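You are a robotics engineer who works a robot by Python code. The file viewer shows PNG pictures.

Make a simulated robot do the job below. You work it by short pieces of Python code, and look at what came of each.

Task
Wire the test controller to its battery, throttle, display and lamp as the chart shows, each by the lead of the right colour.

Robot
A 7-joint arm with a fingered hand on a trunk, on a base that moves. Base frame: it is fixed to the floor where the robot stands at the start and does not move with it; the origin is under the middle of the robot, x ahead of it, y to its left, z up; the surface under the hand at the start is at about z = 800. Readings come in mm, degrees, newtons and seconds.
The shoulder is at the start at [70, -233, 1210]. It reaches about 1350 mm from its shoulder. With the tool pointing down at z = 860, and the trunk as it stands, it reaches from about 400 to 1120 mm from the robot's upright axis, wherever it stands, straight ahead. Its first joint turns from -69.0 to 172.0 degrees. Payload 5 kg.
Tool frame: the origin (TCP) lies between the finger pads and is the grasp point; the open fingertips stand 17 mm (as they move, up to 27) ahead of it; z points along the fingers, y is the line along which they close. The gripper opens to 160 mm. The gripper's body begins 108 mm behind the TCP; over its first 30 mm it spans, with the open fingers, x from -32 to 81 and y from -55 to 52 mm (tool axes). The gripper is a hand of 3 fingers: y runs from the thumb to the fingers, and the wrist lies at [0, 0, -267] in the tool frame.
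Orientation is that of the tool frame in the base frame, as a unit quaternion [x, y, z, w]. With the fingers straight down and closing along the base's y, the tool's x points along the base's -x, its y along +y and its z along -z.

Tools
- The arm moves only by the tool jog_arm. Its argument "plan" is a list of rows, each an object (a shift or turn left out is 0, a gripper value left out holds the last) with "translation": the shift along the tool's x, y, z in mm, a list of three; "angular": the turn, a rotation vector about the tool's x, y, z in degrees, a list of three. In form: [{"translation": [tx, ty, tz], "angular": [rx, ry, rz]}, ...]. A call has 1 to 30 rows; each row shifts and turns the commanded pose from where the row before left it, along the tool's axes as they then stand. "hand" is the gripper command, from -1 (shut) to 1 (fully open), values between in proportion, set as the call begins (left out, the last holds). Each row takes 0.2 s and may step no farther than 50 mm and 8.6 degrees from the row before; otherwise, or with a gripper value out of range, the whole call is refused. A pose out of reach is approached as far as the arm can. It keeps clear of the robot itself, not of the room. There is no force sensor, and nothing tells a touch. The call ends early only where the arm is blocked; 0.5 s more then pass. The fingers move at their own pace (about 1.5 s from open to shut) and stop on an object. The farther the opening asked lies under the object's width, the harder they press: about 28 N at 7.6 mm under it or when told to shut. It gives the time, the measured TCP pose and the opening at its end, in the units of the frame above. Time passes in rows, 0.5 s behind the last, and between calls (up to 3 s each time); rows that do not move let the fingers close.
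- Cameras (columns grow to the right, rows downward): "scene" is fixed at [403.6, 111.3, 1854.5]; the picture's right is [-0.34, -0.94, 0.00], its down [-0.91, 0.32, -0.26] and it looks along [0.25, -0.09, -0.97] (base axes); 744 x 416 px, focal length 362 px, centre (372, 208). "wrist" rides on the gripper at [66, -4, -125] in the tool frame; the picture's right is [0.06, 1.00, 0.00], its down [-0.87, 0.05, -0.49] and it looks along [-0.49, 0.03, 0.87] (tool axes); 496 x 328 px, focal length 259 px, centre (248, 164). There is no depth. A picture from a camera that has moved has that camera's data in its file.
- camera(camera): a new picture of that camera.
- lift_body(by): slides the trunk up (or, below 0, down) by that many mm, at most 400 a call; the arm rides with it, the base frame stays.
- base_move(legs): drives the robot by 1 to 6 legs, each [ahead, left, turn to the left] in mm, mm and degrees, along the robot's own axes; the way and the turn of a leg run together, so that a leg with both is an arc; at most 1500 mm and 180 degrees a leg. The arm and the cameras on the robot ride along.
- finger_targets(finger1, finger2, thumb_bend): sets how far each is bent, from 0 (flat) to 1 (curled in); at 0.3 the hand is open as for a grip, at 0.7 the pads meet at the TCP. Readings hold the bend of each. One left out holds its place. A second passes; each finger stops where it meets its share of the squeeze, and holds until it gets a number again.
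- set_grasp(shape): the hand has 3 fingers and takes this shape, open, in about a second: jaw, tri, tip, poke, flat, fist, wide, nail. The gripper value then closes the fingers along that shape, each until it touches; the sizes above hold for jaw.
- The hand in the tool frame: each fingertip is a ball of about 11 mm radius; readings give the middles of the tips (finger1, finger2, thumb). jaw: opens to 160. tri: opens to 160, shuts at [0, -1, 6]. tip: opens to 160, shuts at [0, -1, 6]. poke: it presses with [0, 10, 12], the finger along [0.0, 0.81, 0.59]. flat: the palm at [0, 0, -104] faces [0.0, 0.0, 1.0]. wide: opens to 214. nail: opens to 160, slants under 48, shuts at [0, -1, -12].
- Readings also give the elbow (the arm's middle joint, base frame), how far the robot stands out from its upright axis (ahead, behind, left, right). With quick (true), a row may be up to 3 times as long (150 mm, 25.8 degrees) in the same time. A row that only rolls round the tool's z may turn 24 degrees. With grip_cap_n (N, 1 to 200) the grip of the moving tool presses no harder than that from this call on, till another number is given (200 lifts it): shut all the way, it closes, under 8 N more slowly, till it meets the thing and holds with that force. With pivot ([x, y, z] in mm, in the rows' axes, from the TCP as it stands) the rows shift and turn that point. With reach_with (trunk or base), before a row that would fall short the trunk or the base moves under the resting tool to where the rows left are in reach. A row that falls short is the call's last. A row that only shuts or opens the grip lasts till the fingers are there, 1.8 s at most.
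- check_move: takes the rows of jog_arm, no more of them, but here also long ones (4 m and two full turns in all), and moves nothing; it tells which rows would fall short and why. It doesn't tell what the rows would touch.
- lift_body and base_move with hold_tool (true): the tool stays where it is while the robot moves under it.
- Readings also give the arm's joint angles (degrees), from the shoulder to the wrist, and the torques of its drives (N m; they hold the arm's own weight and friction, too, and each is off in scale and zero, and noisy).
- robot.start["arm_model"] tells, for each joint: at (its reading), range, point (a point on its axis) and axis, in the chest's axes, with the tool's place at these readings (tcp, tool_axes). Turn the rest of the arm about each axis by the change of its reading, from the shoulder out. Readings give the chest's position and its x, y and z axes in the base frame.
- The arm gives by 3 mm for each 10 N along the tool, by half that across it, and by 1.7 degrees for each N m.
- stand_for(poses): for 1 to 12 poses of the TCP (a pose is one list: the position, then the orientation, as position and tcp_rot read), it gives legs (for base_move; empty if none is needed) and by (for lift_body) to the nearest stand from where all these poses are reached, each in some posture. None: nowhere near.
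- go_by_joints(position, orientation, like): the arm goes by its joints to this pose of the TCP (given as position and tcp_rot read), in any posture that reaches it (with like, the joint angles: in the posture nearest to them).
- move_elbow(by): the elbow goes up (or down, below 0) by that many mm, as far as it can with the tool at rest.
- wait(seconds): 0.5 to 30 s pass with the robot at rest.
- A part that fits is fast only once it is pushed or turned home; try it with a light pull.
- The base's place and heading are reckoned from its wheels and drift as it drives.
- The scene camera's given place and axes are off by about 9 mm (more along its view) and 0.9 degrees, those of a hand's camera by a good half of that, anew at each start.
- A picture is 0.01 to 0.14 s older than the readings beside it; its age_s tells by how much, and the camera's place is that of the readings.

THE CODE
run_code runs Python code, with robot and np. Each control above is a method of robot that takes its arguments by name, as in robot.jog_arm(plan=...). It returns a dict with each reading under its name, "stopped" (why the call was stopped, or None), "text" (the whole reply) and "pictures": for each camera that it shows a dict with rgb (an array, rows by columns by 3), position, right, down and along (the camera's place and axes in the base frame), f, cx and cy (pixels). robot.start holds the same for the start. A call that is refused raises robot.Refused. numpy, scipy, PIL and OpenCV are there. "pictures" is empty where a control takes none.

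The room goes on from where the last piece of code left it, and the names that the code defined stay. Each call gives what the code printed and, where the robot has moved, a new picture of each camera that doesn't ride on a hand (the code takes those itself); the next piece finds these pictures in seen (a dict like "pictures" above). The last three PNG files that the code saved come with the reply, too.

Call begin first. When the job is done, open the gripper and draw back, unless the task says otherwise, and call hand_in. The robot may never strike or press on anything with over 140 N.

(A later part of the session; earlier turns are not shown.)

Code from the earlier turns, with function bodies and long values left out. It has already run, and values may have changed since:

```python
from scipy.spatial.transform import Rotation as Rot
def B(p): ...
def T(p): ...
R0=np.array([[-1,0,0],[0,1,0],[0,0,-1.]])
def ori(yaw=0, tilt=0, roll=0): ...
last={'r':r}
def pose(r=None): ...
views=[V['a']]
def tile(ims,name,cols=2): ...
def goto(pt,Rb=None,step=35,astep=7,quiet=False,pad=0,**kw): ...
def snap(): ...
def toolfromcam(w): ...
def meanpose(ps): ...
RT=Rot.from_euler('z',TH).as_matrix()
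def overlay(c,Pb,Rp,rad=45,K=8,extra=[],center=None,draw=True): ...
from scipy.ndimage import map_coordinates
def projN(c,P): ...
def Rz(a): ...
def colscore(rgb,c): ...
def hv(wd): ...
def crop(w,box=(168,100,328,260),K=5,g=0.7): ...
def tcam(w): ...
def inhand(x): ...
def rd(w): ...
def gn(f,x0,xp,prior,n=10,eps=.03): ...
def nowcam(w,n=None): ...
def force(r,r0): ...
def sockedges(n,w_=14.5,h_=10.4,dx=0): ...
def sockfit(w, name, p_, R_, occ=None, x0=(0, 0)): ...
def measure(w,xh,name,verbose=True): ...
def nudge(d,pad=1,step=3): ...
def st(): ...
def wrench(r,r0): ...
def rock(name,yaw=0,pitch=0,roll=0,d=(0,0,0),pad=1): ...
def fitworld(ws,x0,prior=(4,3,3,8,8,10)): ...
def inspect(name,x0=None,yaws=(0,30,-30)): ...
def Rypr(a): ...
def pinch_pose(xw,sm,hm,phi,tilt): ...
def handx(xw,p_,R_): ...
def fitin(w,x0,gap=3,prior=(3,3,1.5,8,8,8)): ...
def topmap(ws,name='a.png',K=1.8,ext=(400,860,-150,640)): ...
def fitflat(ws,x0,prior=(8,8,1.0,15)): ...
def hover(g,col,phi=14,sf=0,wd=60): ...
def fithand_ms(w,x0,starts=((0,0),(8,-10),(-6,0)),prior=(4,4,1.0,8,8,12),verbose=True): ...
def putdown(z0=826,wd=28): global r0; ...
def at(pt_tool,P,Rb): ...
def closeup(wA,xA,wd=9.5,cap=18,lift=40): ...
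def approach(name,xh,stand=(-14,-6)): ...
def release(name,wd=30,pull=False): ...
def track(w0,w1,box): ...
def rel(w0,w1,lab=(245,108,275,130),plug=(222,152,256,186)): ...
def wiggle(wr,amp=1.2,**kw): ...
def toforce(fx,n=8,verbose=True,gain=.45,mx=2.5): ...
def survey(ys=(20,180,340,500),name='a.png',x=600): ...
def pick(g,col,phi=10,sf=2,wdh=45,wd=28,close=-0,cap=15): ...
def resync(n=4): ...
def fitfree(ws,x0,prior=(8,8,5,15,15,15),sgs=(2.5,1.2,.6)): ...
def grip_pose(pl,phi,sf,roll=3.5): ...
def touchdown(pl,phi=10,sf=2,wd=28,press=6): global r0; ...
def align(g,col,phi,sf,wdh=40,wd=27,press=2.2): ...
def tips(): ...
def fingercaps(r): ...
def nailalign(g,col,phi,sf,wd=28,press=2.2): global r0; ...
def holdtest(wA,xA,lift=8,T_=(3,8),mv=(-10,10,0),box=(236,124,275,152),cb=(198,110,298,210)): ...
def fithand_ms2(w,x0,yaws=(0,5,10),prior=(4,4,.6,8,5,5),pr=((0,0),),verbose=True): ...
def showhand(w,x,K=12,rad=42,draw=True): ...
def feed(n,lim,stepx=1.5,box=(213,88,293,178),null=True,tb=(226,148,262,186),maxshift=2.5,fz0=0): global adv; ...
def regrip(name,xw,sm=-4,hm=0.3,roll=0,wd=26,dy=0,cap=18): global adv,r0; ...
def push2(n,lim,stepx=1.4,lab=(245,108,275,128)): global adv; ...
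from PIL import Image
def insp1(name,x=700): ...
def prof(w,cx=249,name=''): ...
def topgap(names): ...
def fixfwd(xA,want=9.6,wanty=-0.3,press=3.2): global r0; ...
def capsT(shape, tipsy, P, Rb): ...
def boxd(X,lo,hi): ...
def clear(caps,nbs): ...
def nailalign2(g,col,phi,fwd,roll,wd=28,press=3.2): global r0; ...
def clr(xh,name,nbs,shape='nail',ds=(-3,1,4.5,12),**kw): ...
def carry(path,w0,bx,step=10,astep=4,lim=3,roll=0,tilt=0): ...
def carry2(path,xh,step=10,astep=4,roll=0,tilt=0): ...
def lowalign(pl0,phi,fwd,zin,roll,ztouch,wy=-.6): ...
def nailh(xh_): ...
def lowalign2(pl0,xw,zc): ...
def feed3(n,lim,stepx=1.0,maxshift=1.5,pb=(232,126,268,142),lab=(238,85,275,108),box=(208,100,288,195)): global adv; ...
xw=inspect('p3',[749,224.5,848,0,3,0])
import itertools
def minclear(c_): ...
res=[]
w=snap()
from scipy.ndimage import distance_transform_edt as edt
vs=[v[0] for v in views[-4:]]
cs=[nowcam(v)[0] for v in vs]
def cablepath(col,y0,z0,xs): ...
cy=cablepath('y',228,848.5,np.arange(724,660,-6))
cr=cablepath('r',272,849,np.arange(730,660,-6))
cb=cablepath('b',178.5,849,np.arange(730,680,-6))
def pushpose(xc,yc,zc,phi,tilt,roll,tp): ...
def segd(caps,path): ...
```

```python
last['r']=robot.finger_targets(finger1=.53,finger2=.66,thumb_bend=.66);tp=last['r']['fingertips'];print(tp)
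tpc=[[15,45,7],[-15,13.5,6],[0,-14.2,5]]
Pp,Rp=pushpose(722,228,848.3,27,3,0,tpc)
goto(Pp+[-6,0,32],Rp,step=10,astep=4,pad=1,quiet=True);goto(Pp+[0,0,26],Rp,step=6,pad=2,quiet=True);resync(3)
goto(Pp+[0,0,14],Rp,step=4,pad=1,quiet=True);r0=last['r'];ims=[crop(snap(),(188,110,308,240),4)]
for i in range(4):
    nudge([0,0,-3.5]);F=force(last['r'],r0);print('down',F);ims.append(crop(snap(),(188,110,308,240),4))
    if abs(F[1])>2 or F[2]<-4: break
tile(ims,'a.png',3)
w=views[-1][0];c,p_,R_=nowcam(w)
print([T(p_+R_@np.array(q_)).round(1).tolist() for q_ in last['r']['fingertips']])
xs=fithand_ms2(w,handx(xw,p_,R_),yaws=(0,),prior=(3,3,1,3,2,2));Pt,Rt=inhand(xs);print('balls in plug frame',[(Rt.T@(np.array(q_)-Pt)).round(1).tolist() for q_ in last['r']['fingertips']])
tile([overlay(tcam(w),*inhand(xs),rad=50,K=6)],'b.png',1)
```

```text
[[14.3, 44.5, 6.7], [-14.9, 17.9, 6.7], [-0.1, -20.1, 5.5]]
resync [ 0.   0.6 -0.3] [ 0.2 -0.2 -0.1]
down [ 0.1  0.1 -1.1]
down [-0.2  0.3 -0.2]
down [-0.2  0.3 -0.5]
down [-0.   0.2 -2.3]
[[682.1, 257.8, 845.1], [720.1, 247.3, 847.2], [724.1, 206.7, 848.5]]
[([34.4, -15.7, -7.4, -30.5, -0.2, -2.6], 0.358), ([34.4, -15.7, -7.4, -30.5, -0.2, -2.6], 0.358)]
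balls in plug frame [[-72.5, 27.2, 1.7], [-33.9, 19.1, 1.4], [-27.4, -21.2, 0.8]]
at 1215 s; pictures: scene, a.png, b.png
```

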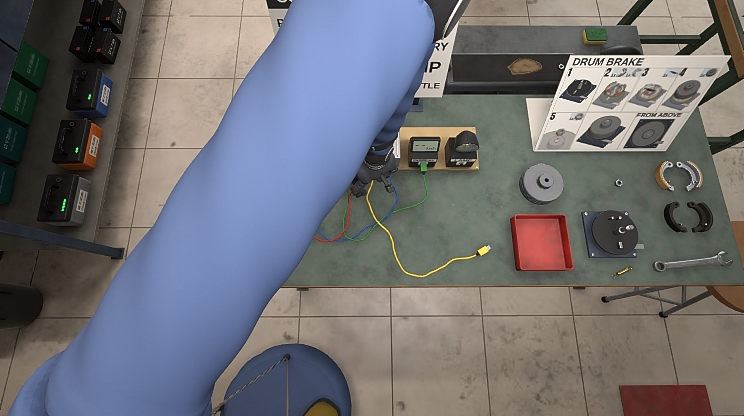

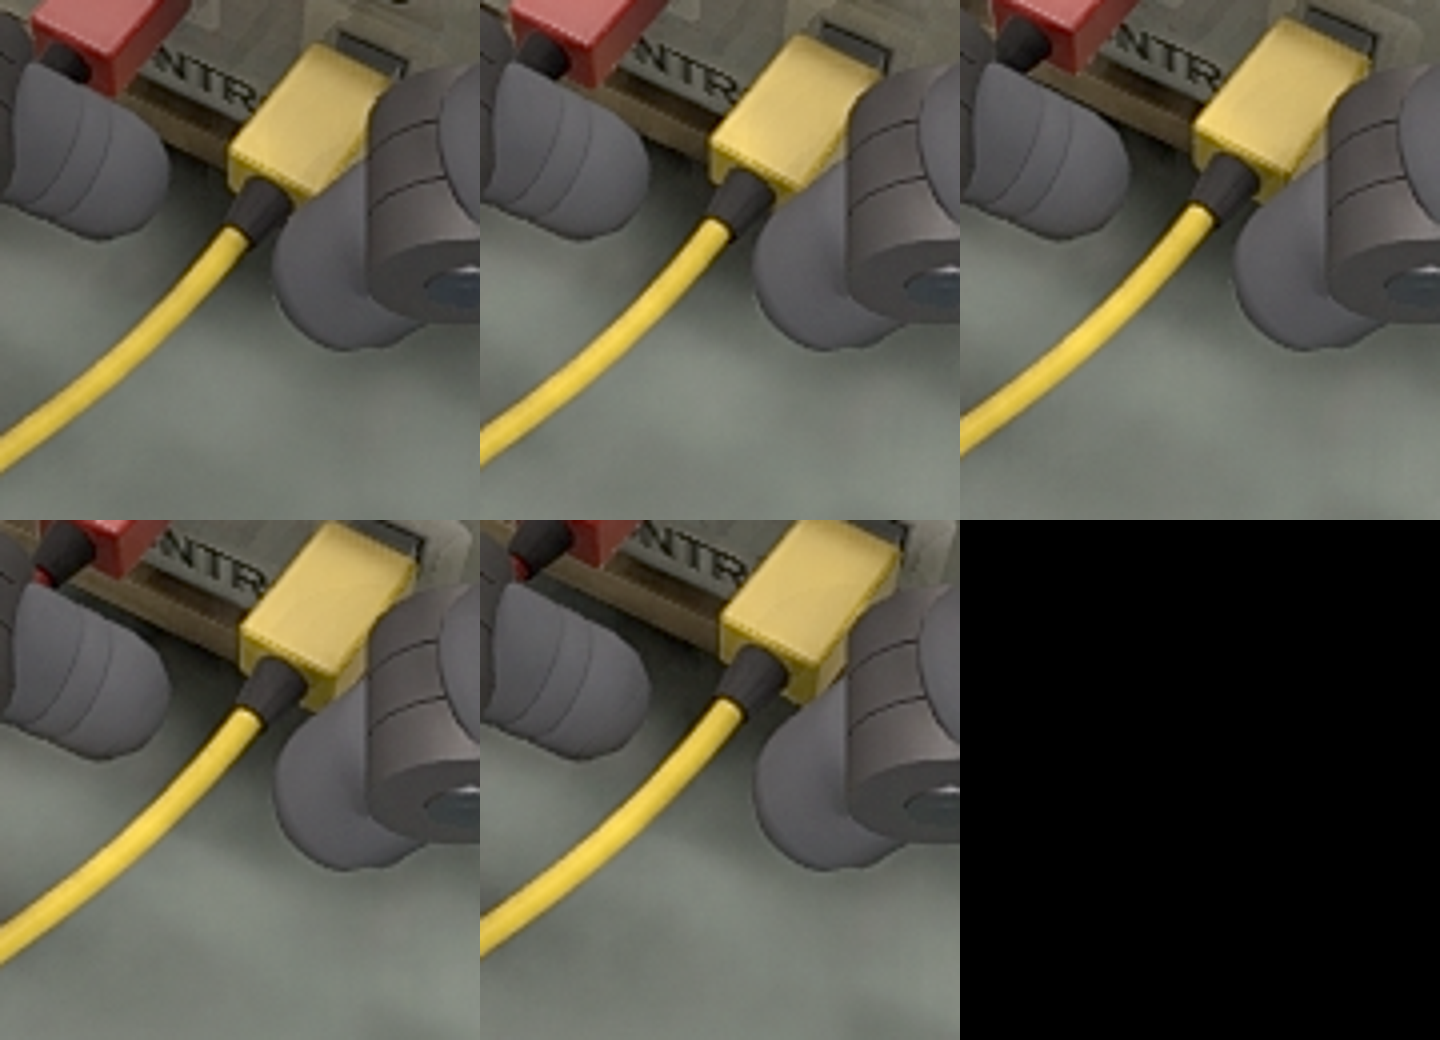

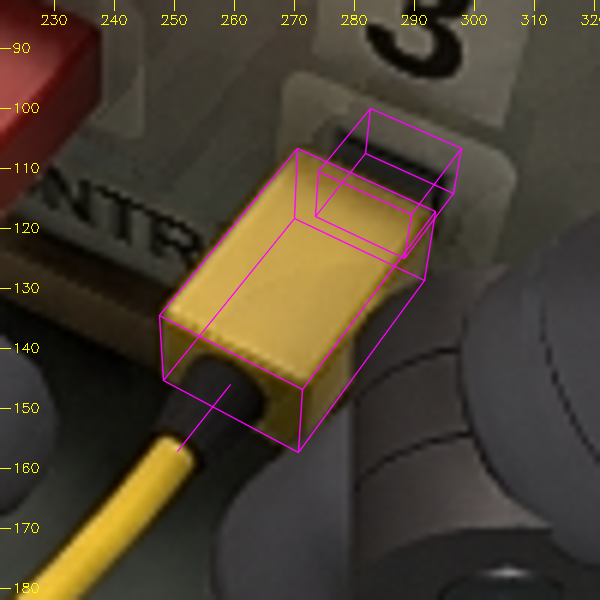

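```python
nudge([2,0,0]);last['r']=robot.finger_targets(finger2=.686,thumb_bend=.686);w0=snap();st();print(last['r']['fingertips'])
r0=last['r'];adv=0;ims=[crop(w0,(208,95,308,215),4)]
def balls(w,x0):
    c,p_,R_=nowcam(w);xs=fithand_ms2(w,handx(x0,p_,R_),yaws=(0,),prior=(3,3,1,3,2,2),verbose=False);Pt,Rt=inhand(xs)
    return [(Rt.T@(np.array(q_)-Pt)).round(1).tolist() for q_ in rd(w)['fingertips'][1:]]
print(balls(w0,xw))
for i in range(7):
    nudge([1.2,0,0]);adv+=1.2;F=force(last['r'],r0);w=snap();print(round(adv,1),F,round(last['r']['joint torques'][6]-r0['joint torques'][6],2),tips());ims.append(crop(w,(208,95,308,215),4))
    if F[0]>3: break
print(balls(w,xw));tile(ims,'a.png',4)
```

```text
F [ 0.   0.1 -1.2] err [-0.   0.4 -1.1] rot [ 0.1 -0.  -0.1] w 46.9 dtq [-0.5, -0.6, -0.52, -0.17, 0.09, 0.07, -0.04]
[[14.3, 44.5, 6.7], [-14.1, 14.8, 6.0], [-0.3, -16.8, 4.9]]
[[-30.6, 16.7, 0.9], [-26.5, -17.5, -0.6]]
1.2 [-0.3  0.   2. ] -0.04 [[44.5, 6.7], [14.8, 6.0], [-16.8, 4.9]]
2.4 [-0.5  0.1  1.9] -0.03 [[44.5, 6.7], [14.8, 6.0], [-16.8, 4.9]]
3.6 [-0.   0.1 -0. ] 0.04 [[44.5, 6.7], [14.8, 6.0], [-16.8, 4.9]]
4.8 [0.2 0.1 1.8] 0.07 [[44.5, 6.7], [14.8, 6.0], [-16.8, 4.9]]
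6.0 [0.1 0.2 0.7] 0.0 [[44.5, 6.7], [14.8, 6.0], [-16.8, 4.9]]
7.2 [0.8 0.6 0.2] -0.02 [[44.5, 6.7], [14.8, 6.0], [-16.2, 7.1]]
8.4 [ 0.3  2.  -0.2] -0.01 [[44.5, 6.7], [14.8, 6.0], [-12.2, 3.8]]
[[-21.3, 13.9, -1.9], [-17.9, -16.3, -0.9]]
at 1221 s; pictures: scene, a.png
```

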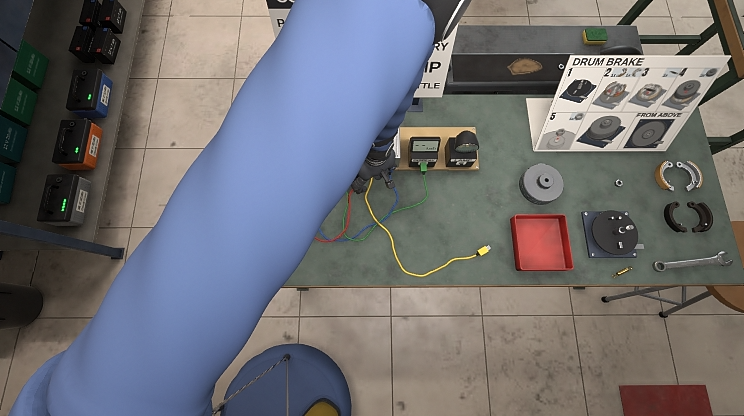

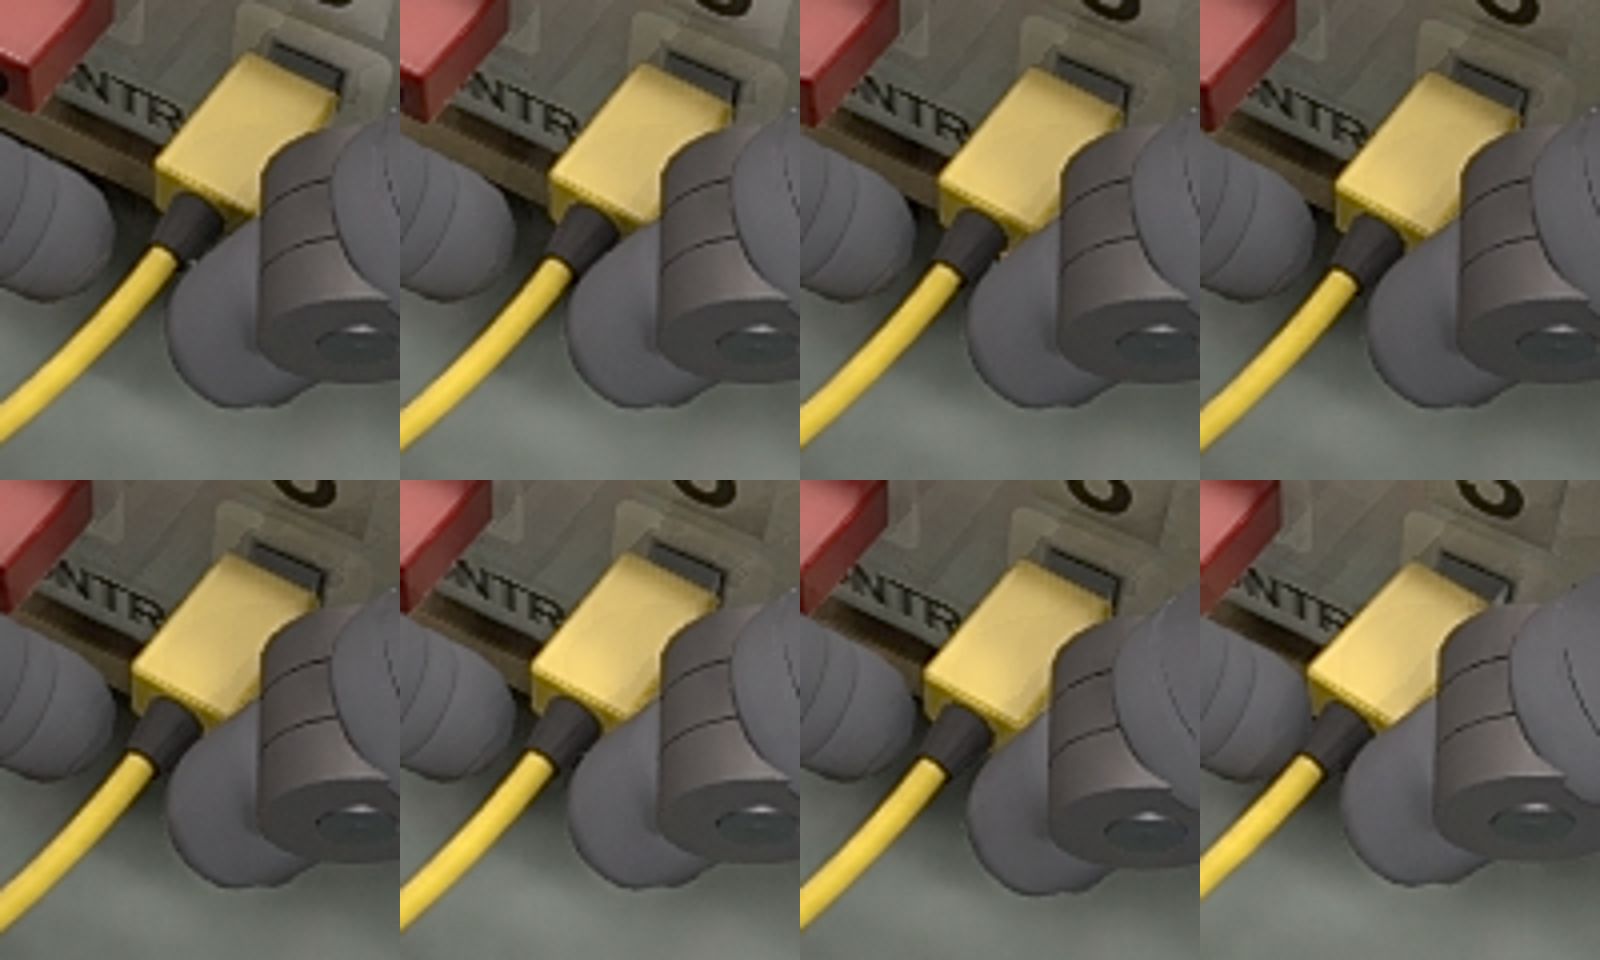

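```python
ims=[]
for i in range(4):
    nudge([0.2,-1.1,0]);F=force(last['r'],r0);w=snap();c,p_,R_=nowcam(w)
    print(F,tips(),[T(p_+R_@np.array(q_)).round(1).tolist() for q_ in last['r']['fingertips'][1:]]);ims.append(crop(w,(208,95,308,215),4))
    if F[1]<-1.2: break
xs=fithand_ms2(w,handx(xw,p_,R_),yaws=(0,),prior=(3,3,1,4,2,2));Pt,Rt=inhand(xs)
print('plug world',T(p_+R_@Pt),Rot.from_matrix(RT.T@R_@Rt).as_euler('ZYX',degrees=True).round(1),balls(w,xw))
tile(ims+[overlay(tcam(w),*inhand(xs),rad=50,K=4)],'a.png',3)
```

```text
[1.2 0.6 0.2] [[44.5, 6.7], [14.0, 7.3], [-12.2, 3.8]] [[732.3, 242.3, 846.2], [730.9, 212.3, 849.6]]
[ 1.2 -0.1  1.1] [[44.5, 6.7], [14.2, 6.3], [-10.0, 4.4]] [[732.0, 242.3, 847.0], [729.2, 213.8, 848.7]]
[ 1.4 -0.3  1.5] [[44.5, 6.7], [16.4, 7.7], [-10.2, 4.0]] [[731.4, 243.1, 845.5], [729.3, 212.3, 849.1]]
[ 2.1 -0.8  2.9] [[44.5, 6.7], [15.5, 6.8], [-10.2, 4.0]] [[731.7, 240.6, 846.4], [729.4, 210.6, 849.0]]
[([26.2, -7.2, -3.8, -30.1, -1.9, -3.0], 0.29), ([26.2, -7.2, -3.8, -30.1, -1.9, -3.0], 0.29)]
plug world [751.8 225.4 850.4] [-3.1 -1.2 -2.8] [[-20.9, 14.2, -2.9], [-21.6, -16.0, -1.7]]
Traceback (most recent call last):
  File "code175", line 8, in <module>
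    tile(ims+[overlay(tcam(w),*inhand(xs),rad=50,K=4)],'a.png',3)
    ~~~~^^^^^^^^^^^^^^^^^^^^^^^^^^^^^^^^^^^^^^^^^^^^^^^^^^^^^^^^^
  File "code20", line 14, in tile
    Image.fromarray(np.vstack([np.hstack(ims[i:i+cols]) for i in range(0,len(ims),cols)])).save(name)
                               ~~~~~~~~~^^^^^^^^^^^^^^^
ValueError: all the input array dimensions except for the concatenation axis must match exactly, but along dimension 0, the array at index 0 has size 480 and the array at index 1 has size 400
at 1224 s; pictures: scene
```

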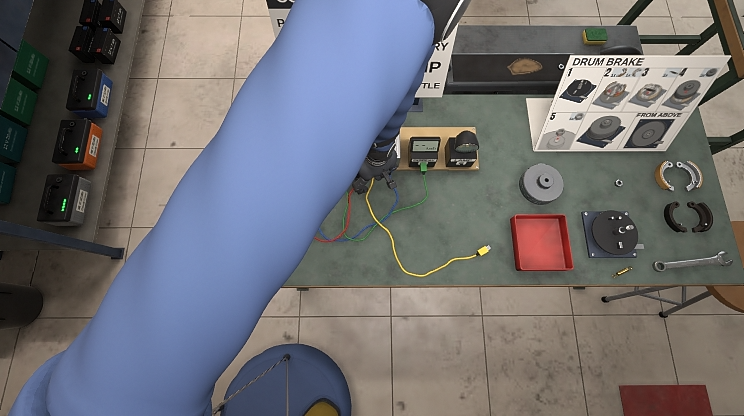

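```python
tile(ims,'a.png',4);tile([crop(w,(208,100,308,200),6),overlay(tcam(w),*inhand(xs),rad=50,K=6)],'b.png',2)
```

```text
at 1224 s; pictures: a.png, b.png
```

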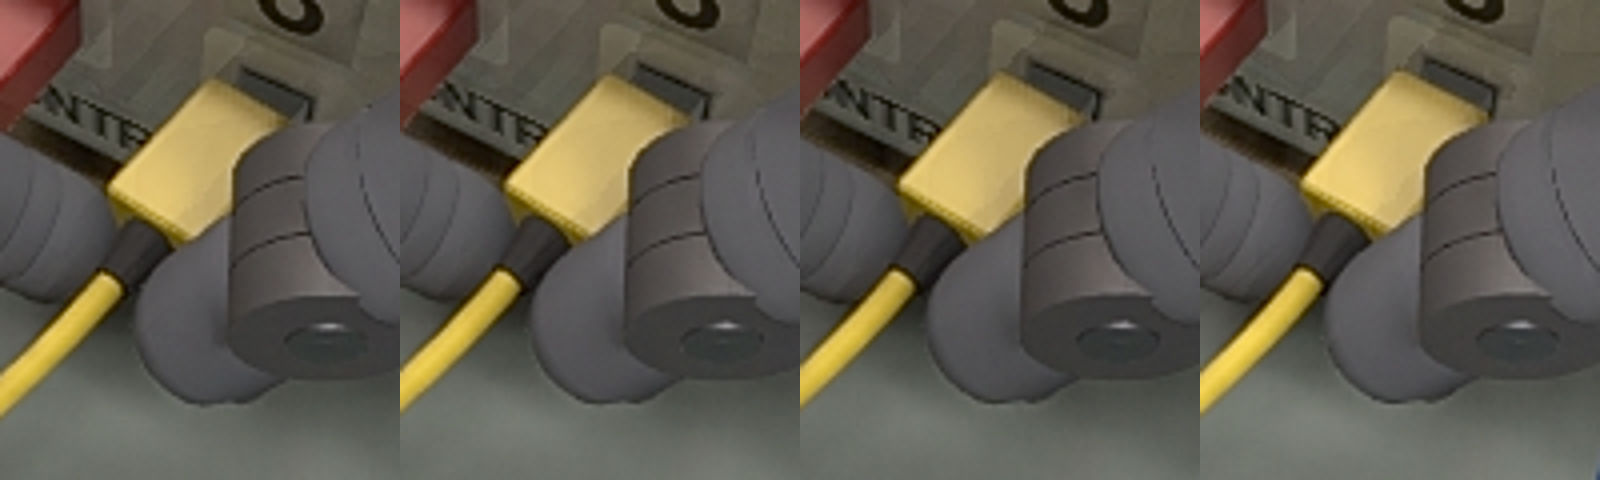

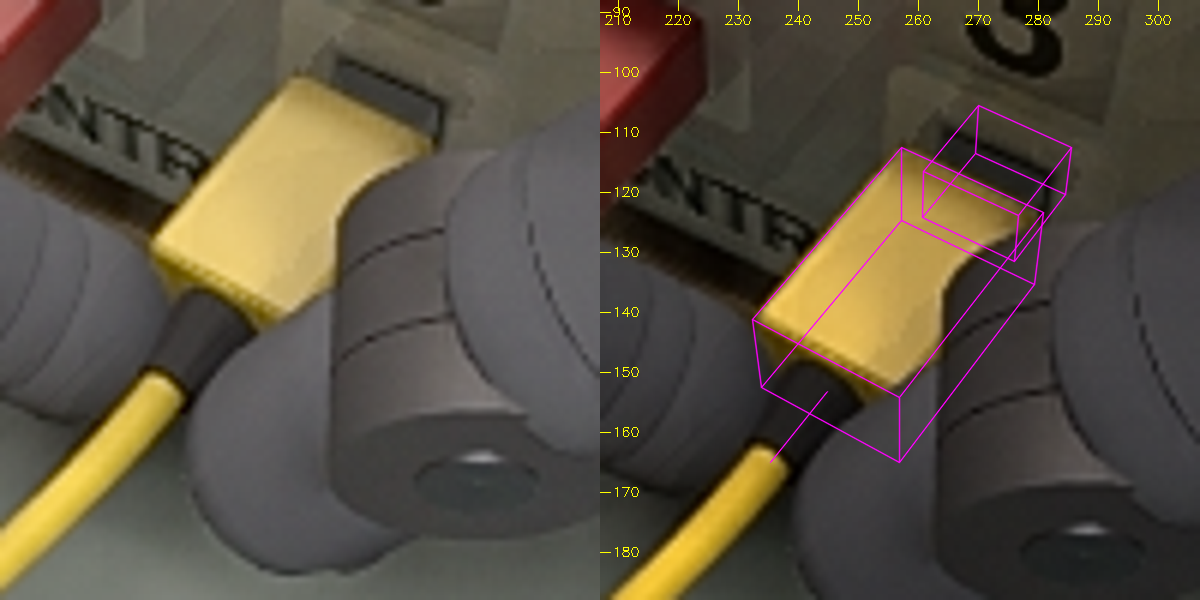

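```python
def push3(n,lim,stepx=1.3,lab=(262,84,292,108),pb=(228,134,256,166),box=(213,85,303,185)):
    global adv
    ims=[];w0=snap()
    for i in range(n):
        F=force(last['r'],r0);dy=np.clip(-.25*(F[1]+.6),-.3,.3) if abs(F[1]+.6)>.8 else 0
        nudge([stepx,dy,0]);adv+=stepx;F=force(last['r'],r0);w=snap();c,p_,R_=nowcam(w)
        print(round(adv,1),'F',F,'j7',round(last['r']['joint torques'][6]-r0['joint torques'][6],2),'plug',track(w0,w,pb),'rel',rel(w0,w,lab,pb),tips()[1:]);ims.append(crop(w,box,4))
        if F[0]>lim: break
    tile(ims,'a.png',4)
nudge([0,-.5,.5]);push3(10,14.5)
```

```text
9.7 F [ 3.9 -1.3  4.7] j7 0.0 plug [-3.8  1.4] rel [1.12, -0.62] [[16.7, 6.4], [-9.3, 3.4]]
11.0 F [ 6.3 -1.8  5.2] j7 0.05 plug [-3.4  1.5] rel [1.62, -0.62] [[17.0, 7.2], [-9.3, 3.4]]
12.3 F [ 7.  -1.7  7.4] j7 0.04 plug [-4.5  1.8] rel [2.25, -0.12] [[17.0, 7.1], [-9.3, 3.4]]
13.6 F [ 8.3 -2.2  7.1] j7 0.02 plug [-3.5  1.8] rel [2.38, -0.12] [[16.6, 7.5], [-9.3, 3.4]]
14.9 F [ 9.9 -2.3  9. ] j7 0.06 plug [-3.8  2.1] rel [2.38, 0.12] [[16.6, 7.5], [-9.3, 3.4]]
16.2 F [11.6 -1.2  8.8] j7 0.05 plug [-6.6  2.9] rel [2.38, -0.25] [[17.9, 7.1], [-9.3, 3.4]]
17.5 F [13.3 -1.9 11.4] j7 0.14 plug [-5.1  3. ] rel [2.5, -0.62] [[16.8, 6.8], [-10.4, 3.4]]
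18.8 F [13.2 -0.9 11. ] j7 0.17 plug [-8.1  4.6] rel [2.25, 0.5] [[19.2, 8.1], [-10.4, 3.4]]
20.1 F [15.  -1.5 11.9] j7 0.13 plug [-7.2  4.9] rel [2.25, 0.62] [[17.8, 6.9], [-10.4, 3.4]]
at 1231 s; pictures: scene, a.png
```

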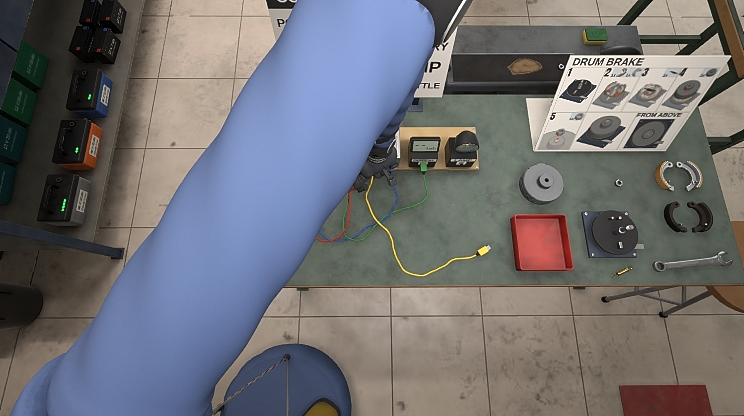

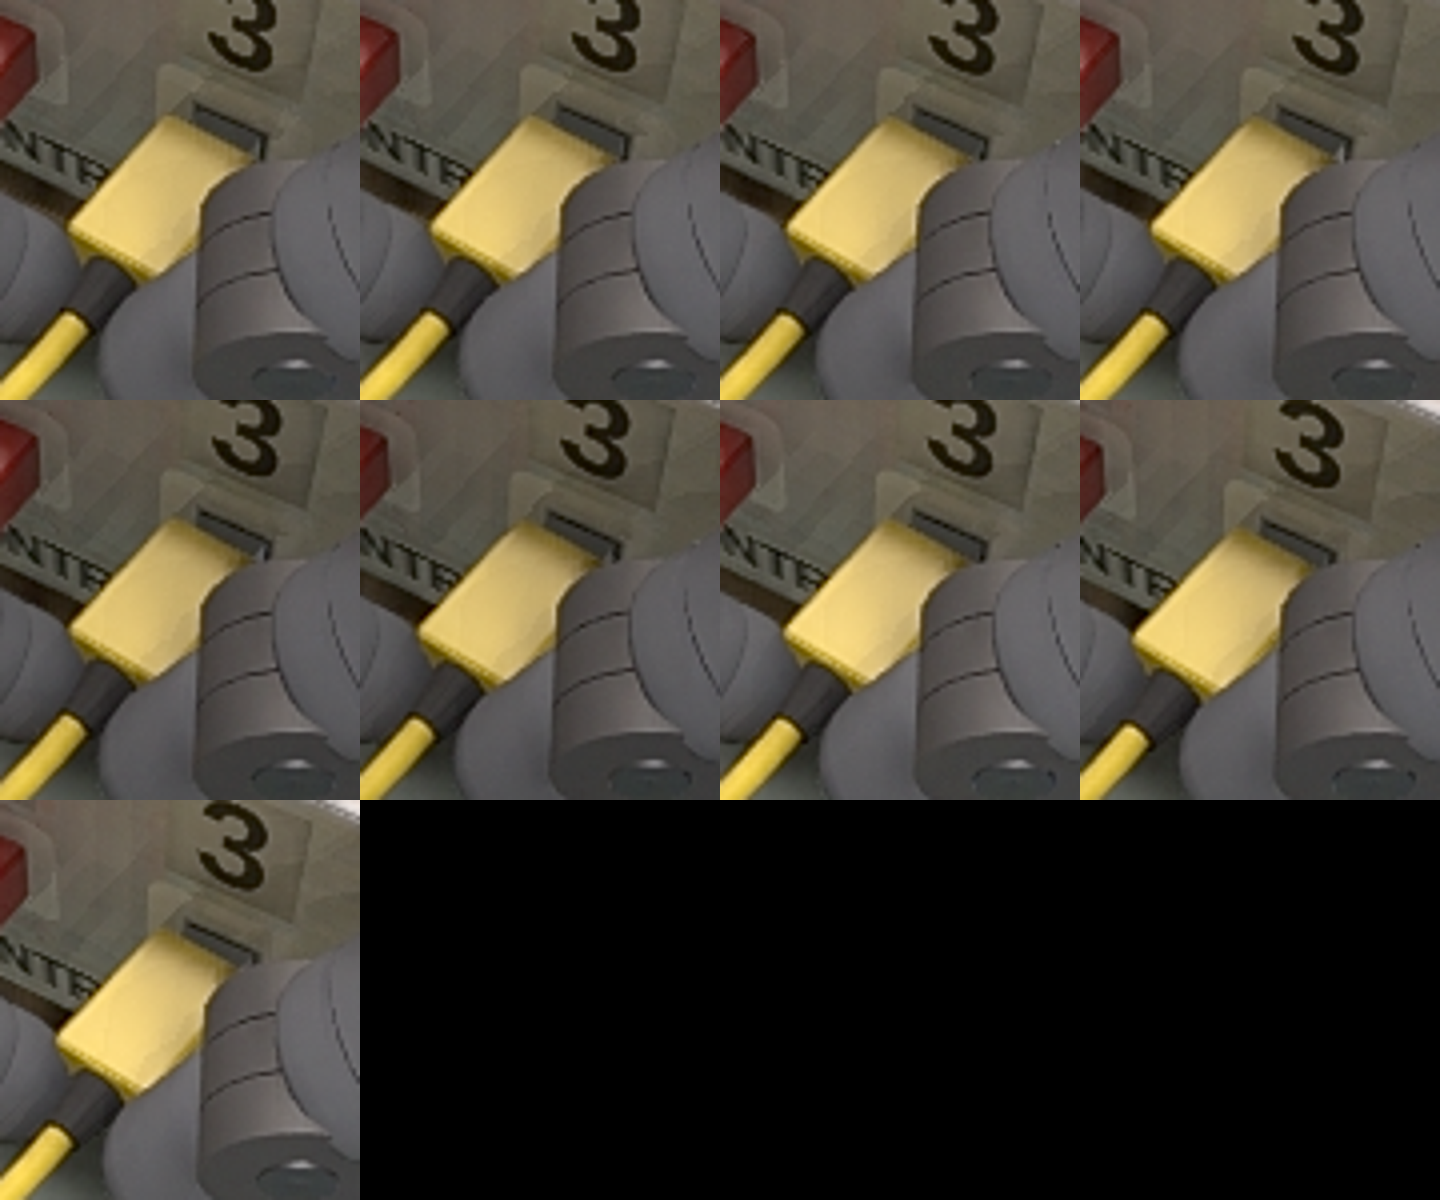

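```python
def worldfit(w,x0,show_=True,name='b.png'):
    c,p_,R_=nowcam(w);p_,R_=meanpose([pose(rd(w)),toolfromcam(w)])
    xs=fithand_ms2(w,handx(x0,p_,R_),yaws=(0,),prior=(3,3,1.5,5,4,1),verbose=False);Pt,Rt=inhand(xs)
    e_=Rot.from_matrix(RT.T@R_@Rt).as_euler('ZYX',degrees=True)*[1,-1,1]
    print('plug world',T(p_+R_@Pt),'ypr',e_.round(1),'balls',[(Rt.T@(np.array(q_)-Pt)).round(1).tolist() for q_ in rd(w)['fingertips'][1:]],[T(p_+R_@np.array(q_)).round(1).tolist() for q_ in rd(w)['fingertips'][1:]])
    if show_: tile([crop(w,(203,100,303,200),6),overlay(tcam(w),*inhand(xs),rad=50,K=6)],name,2)
w=snap();st();worldfit(w,[751.5,225.5,849.5,-3,0,0])
```

```text
F [15.  -1.5 11.9] err [-7.7 -2.9 -0.1] rot [0.  0.5 0.3] w 40.8 dtq [6.13, 13.93, 6.48, -17.36, 2.77, -3.52, 0.13]
plug world [750.7 226.4 849.4] ypr [-1.4 -7.2  0.3] balls [[-15.0, 14.9, -4.7], [-15.3, -17.0, -1.1]] [[735.6, 241.7, 846.7], [735.0, 209.7, 850.1]]
at 1231 s; pictures: b.png
```

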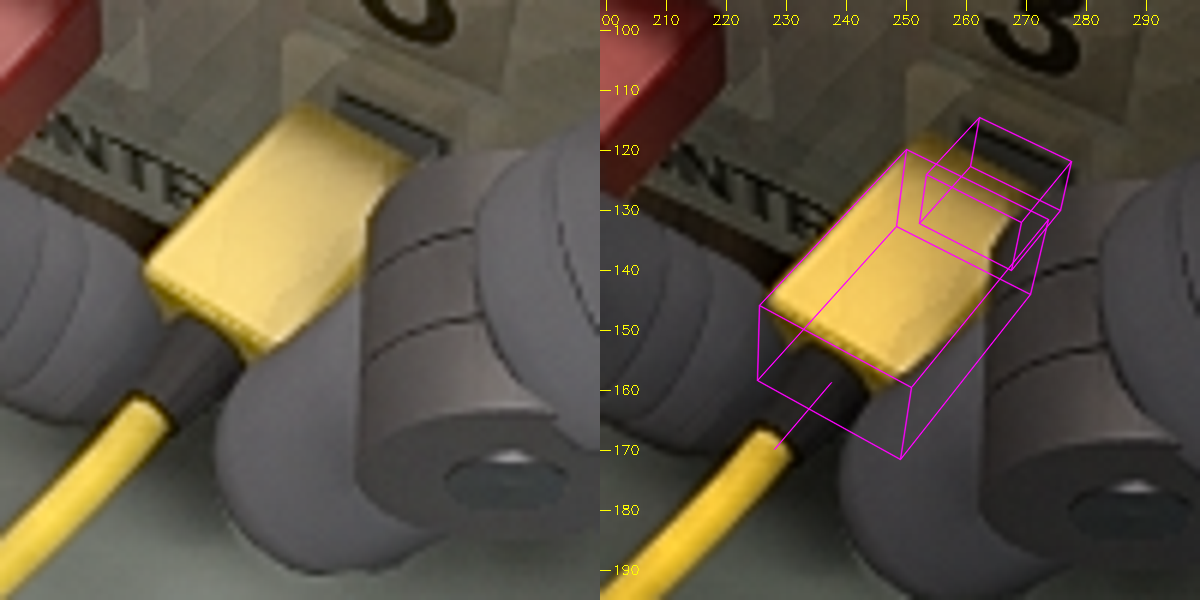

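```python
wr=snap();lab=(258,88,288,112);pb=(224,138,252,170);ims=[crop(wr,(208,90,298,190),4)]
for d_ in ([0,0,-1.2],[0,-.8,-1.],[0,0,-1.],[0,-.8,0],[0,0,-1.]):
    nudge(d_);w=snap();F=force(last['r'],r0);rl=rel(wr,w,lab,pb);print(d_,F,rl,tips()[1:]);ims.append(crop(w,(208,90,298,190),4))
    if F[0]<11.5: break
tile(ims,'a.png',3)
```

```text
[0, 0, -1.2] [15.6 -1.1  9. ] [0.12, -0.88] [[17.8, 6.9], [-10.4, 3.4]]
[0, -0.8, -1.0] [15.6 -1.8  9.6] [-0.12, -1.5] [[17.8, 6.9], [-10.4, 3.4]]
[0, 0, -1.0] [16.3 -1.4  7.3] [0.0, -1.75] [[17.8, 6.9], [-10.4, 3.4]]
[0, -0.8, 0] [16.6 -2.9  6.3] [0.12, -1.88] [[17.8, 6.9], [-10.4, 3.4]]
[0, 0, -1.0] [ 9.4 -2.4  4.3] [0.75, -3.25] [[20.7, 7.6], [-11.9, 3.5]]
at 1234 s; pictures: scene, a.png
```

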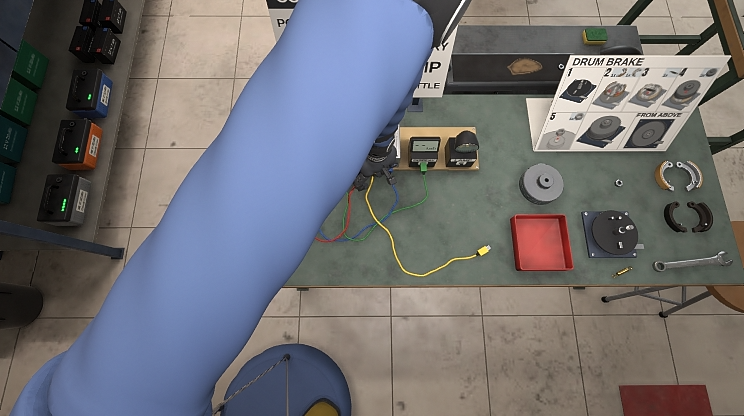

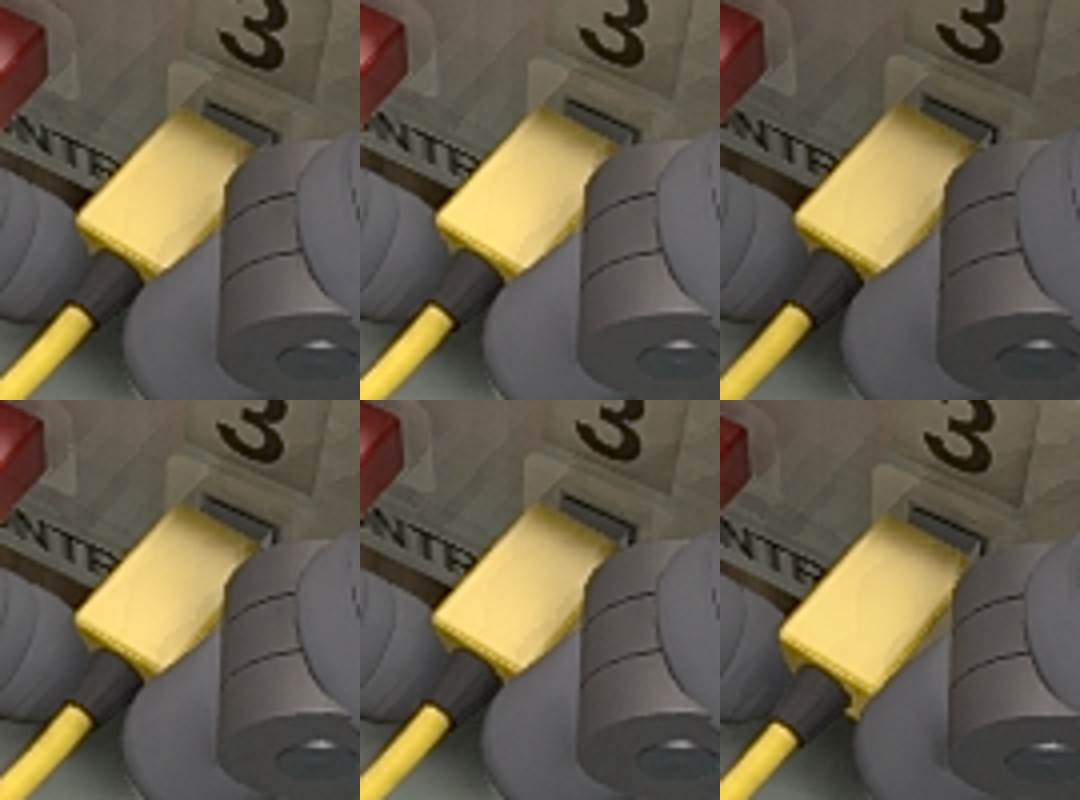

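```python
w=snap();worldfit(w,[751.5,225.5,848.5,-2,2,0],name='a.png')
toforce(1.0,gain=.4,mx=2);w=snap();worldfit(w,[751.5,225.5,848.5,-2,2,0]);print(tips())
```

```text
plug world [753.6 229.2 843.5] ypr [-0.3 -4.9  0.1] balls [[-14.4, 15.8, -2.1], [-13.9, -20.3, 2.3]] [[739.2, 245.2, 842.6], [739.8, 209.0, 846.9]]
[732.2 221.1 849.7] F [ 1.5 -0.5 -1.3] err [-0.1 -0.2  1.1] rot [-0.3  0.1  0. ] w 44.4 dtq [0.48, -0.21, 0.75, -1.17, 0.03, -0.4, 0.06]
plug world [752.6 227.5 846. ] ypr [-0.4 -5.7  0.2] balls [[-14.6, 15.7, -4.1], [-14.6, -19.1, -0.6]] [[737.8, 243.3, 843.4], [737.9, 208.6, 846.8]]
[[44.5, 6.7], [18.2, 7.2], [-12.9, 4.0]]
at 1236 s; pictures: scene, a.png, b.png
```

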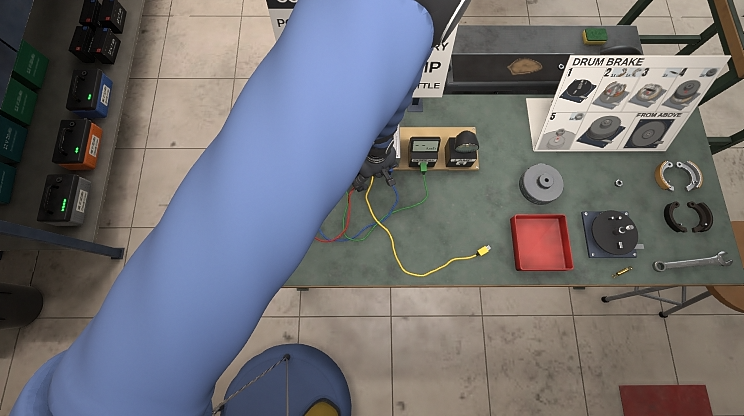

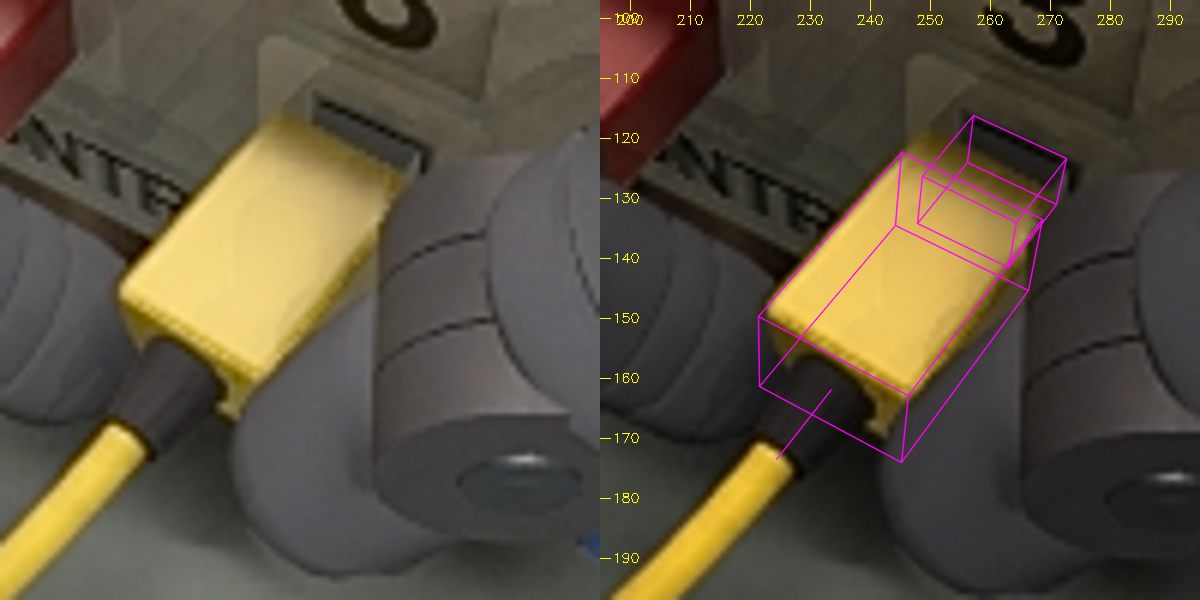

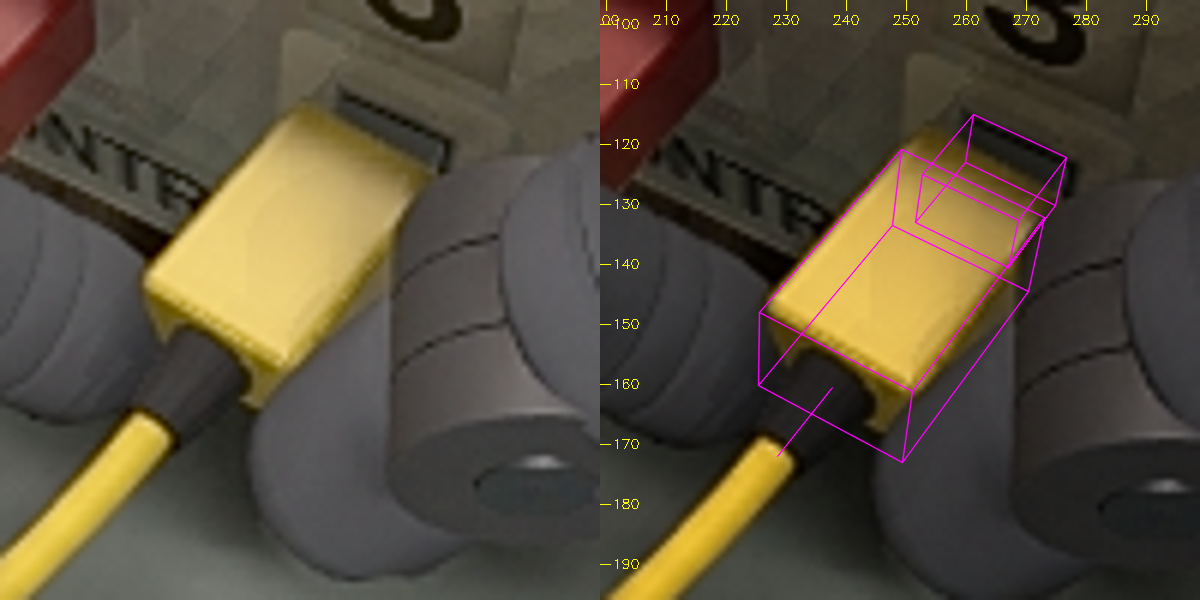

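```python
last['r']=robot.finger_targets(finger2=.645,thumb_bend=.65);st();print(tips())
nudge([-8,0,0],step=3);nudge([-4,0,36],step=8)
goto([690,224,895],ori(0,0),step=12,astep=4,quiet=True)
last['r']=robot.set_grasp(shape='jaw')
xw=inspect('p3',[751,226,849,-2,2,0])
```

```text
F [ 0.4 -1.4  2.1] err [ 1.4 -0.  -0. ] rot [-0.4 -0.  -0.2] w 50.8 dtq [-0.11, 1.41, -0.08, -2.09, -0.37, -0.25, 0.04]
[[44.5, 6.7], [18.3, 8.1], [-19.6, 7.1]]
p3 [751.4 225.  851.   -0.3   1.4  -1.1] gap 6.0
at 1250 s; pictures: scene, a.png
```

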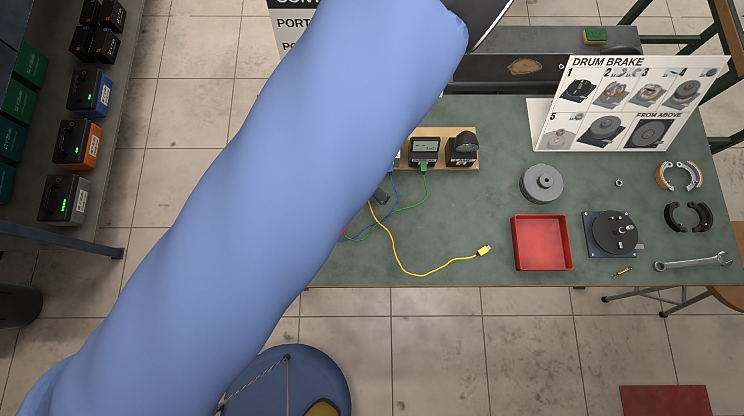

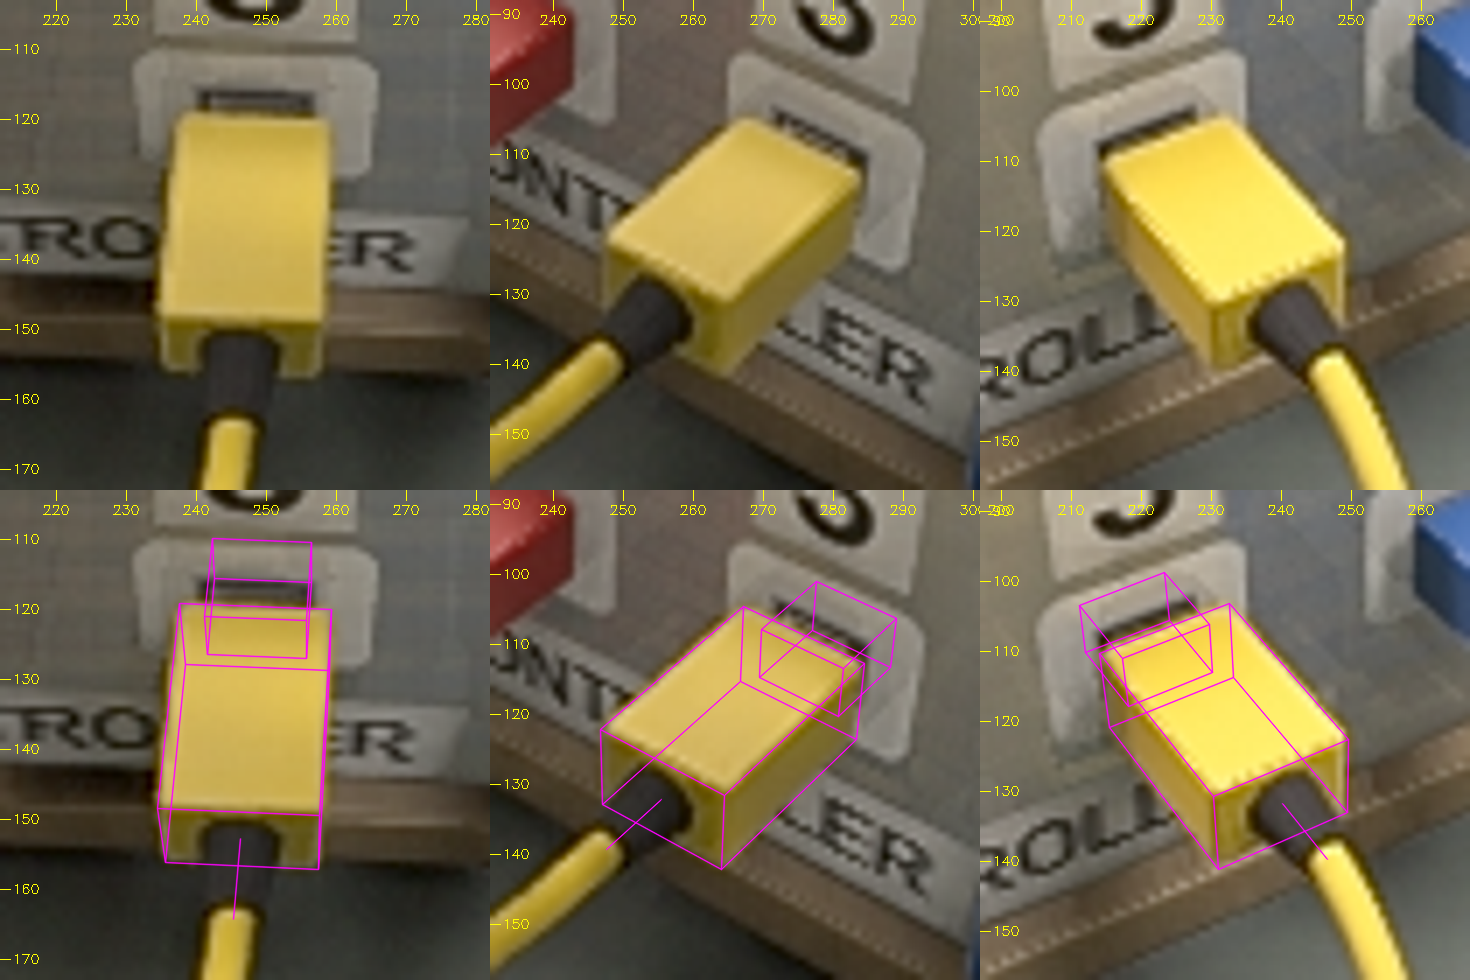

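```python
goto([680,224,895],ori(30,0),step=12,astep=6,hand=hv(20),pad=3,grip_cap_n=20,quiet=True)
last['r']=robot.finger_targets(finger1=.53,finger2=.66,thumb_bend=.66)
tpc=[[15,45,7],[-15,12,6.5],[0,-11,4.5]]
Pp,Rp=pushpose(728,224.7,849.2,29,3,3.5,tpc)
goto(Pp+[-8,0,32],Rp,step=10,astep=4,pad=1,quiet=True);goto(Pp+[-4,0,24],Rp,step=6,pad=2,quiet=True);resync(3)
goto(Pp+[-4,0,0],Rp,step=4,pad=1,quiet=True);goto(Pp,Rp,step=2,pad=2,quiet=True);r0=last['r'];w1=snap();worldfit(w1,[751.5,225,849.2,0,1.4,0],name='c.png')
last['r']=robot.finger_targets(finger2=.74,thumb_bend=.74);w2=snap();st();print(tips(),last['r']['bend'])
worldfit(w2,[751.5,225,849.2,0,1.4,0])
```

```text
resync [-0.2 -0.5 -0.5] [-0.1 -0.  -0.2]
plug world [752.7 224.8 847.6] ypr [-0.4  1.7 -0.8] balls [[-28.6, 20.1, 2.4], [-23.0, -21.4, 1.5]] [[724.2, 245.1, 848.9], [729.4, 203.5, 848.7]]
F [-0.1  0.4 -0.2] err [-1.7 -0.2  0.3] rot [-0.  -0.1 -0.2] w 35.9 dtq [0.76, -0.64, -0.1, -0.23, 0.1, 0.14, 0.03]
[[43.5, 5.5], [10.6, 4.3], [-3.9, 2.2]] [0.53, 0.71, 0.71]
plug world [752.  225.6 849.1] ypr [-2.2  1.2  0. ] balls [[-24.4, 10.7, 2.9], [-29.7, -9.5, 3.6]] [[728.1, 237.2, 851.6], [722.0, 217.3, 852.1]]
at 1262 s; pictures: scene, c.png, b.png
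```

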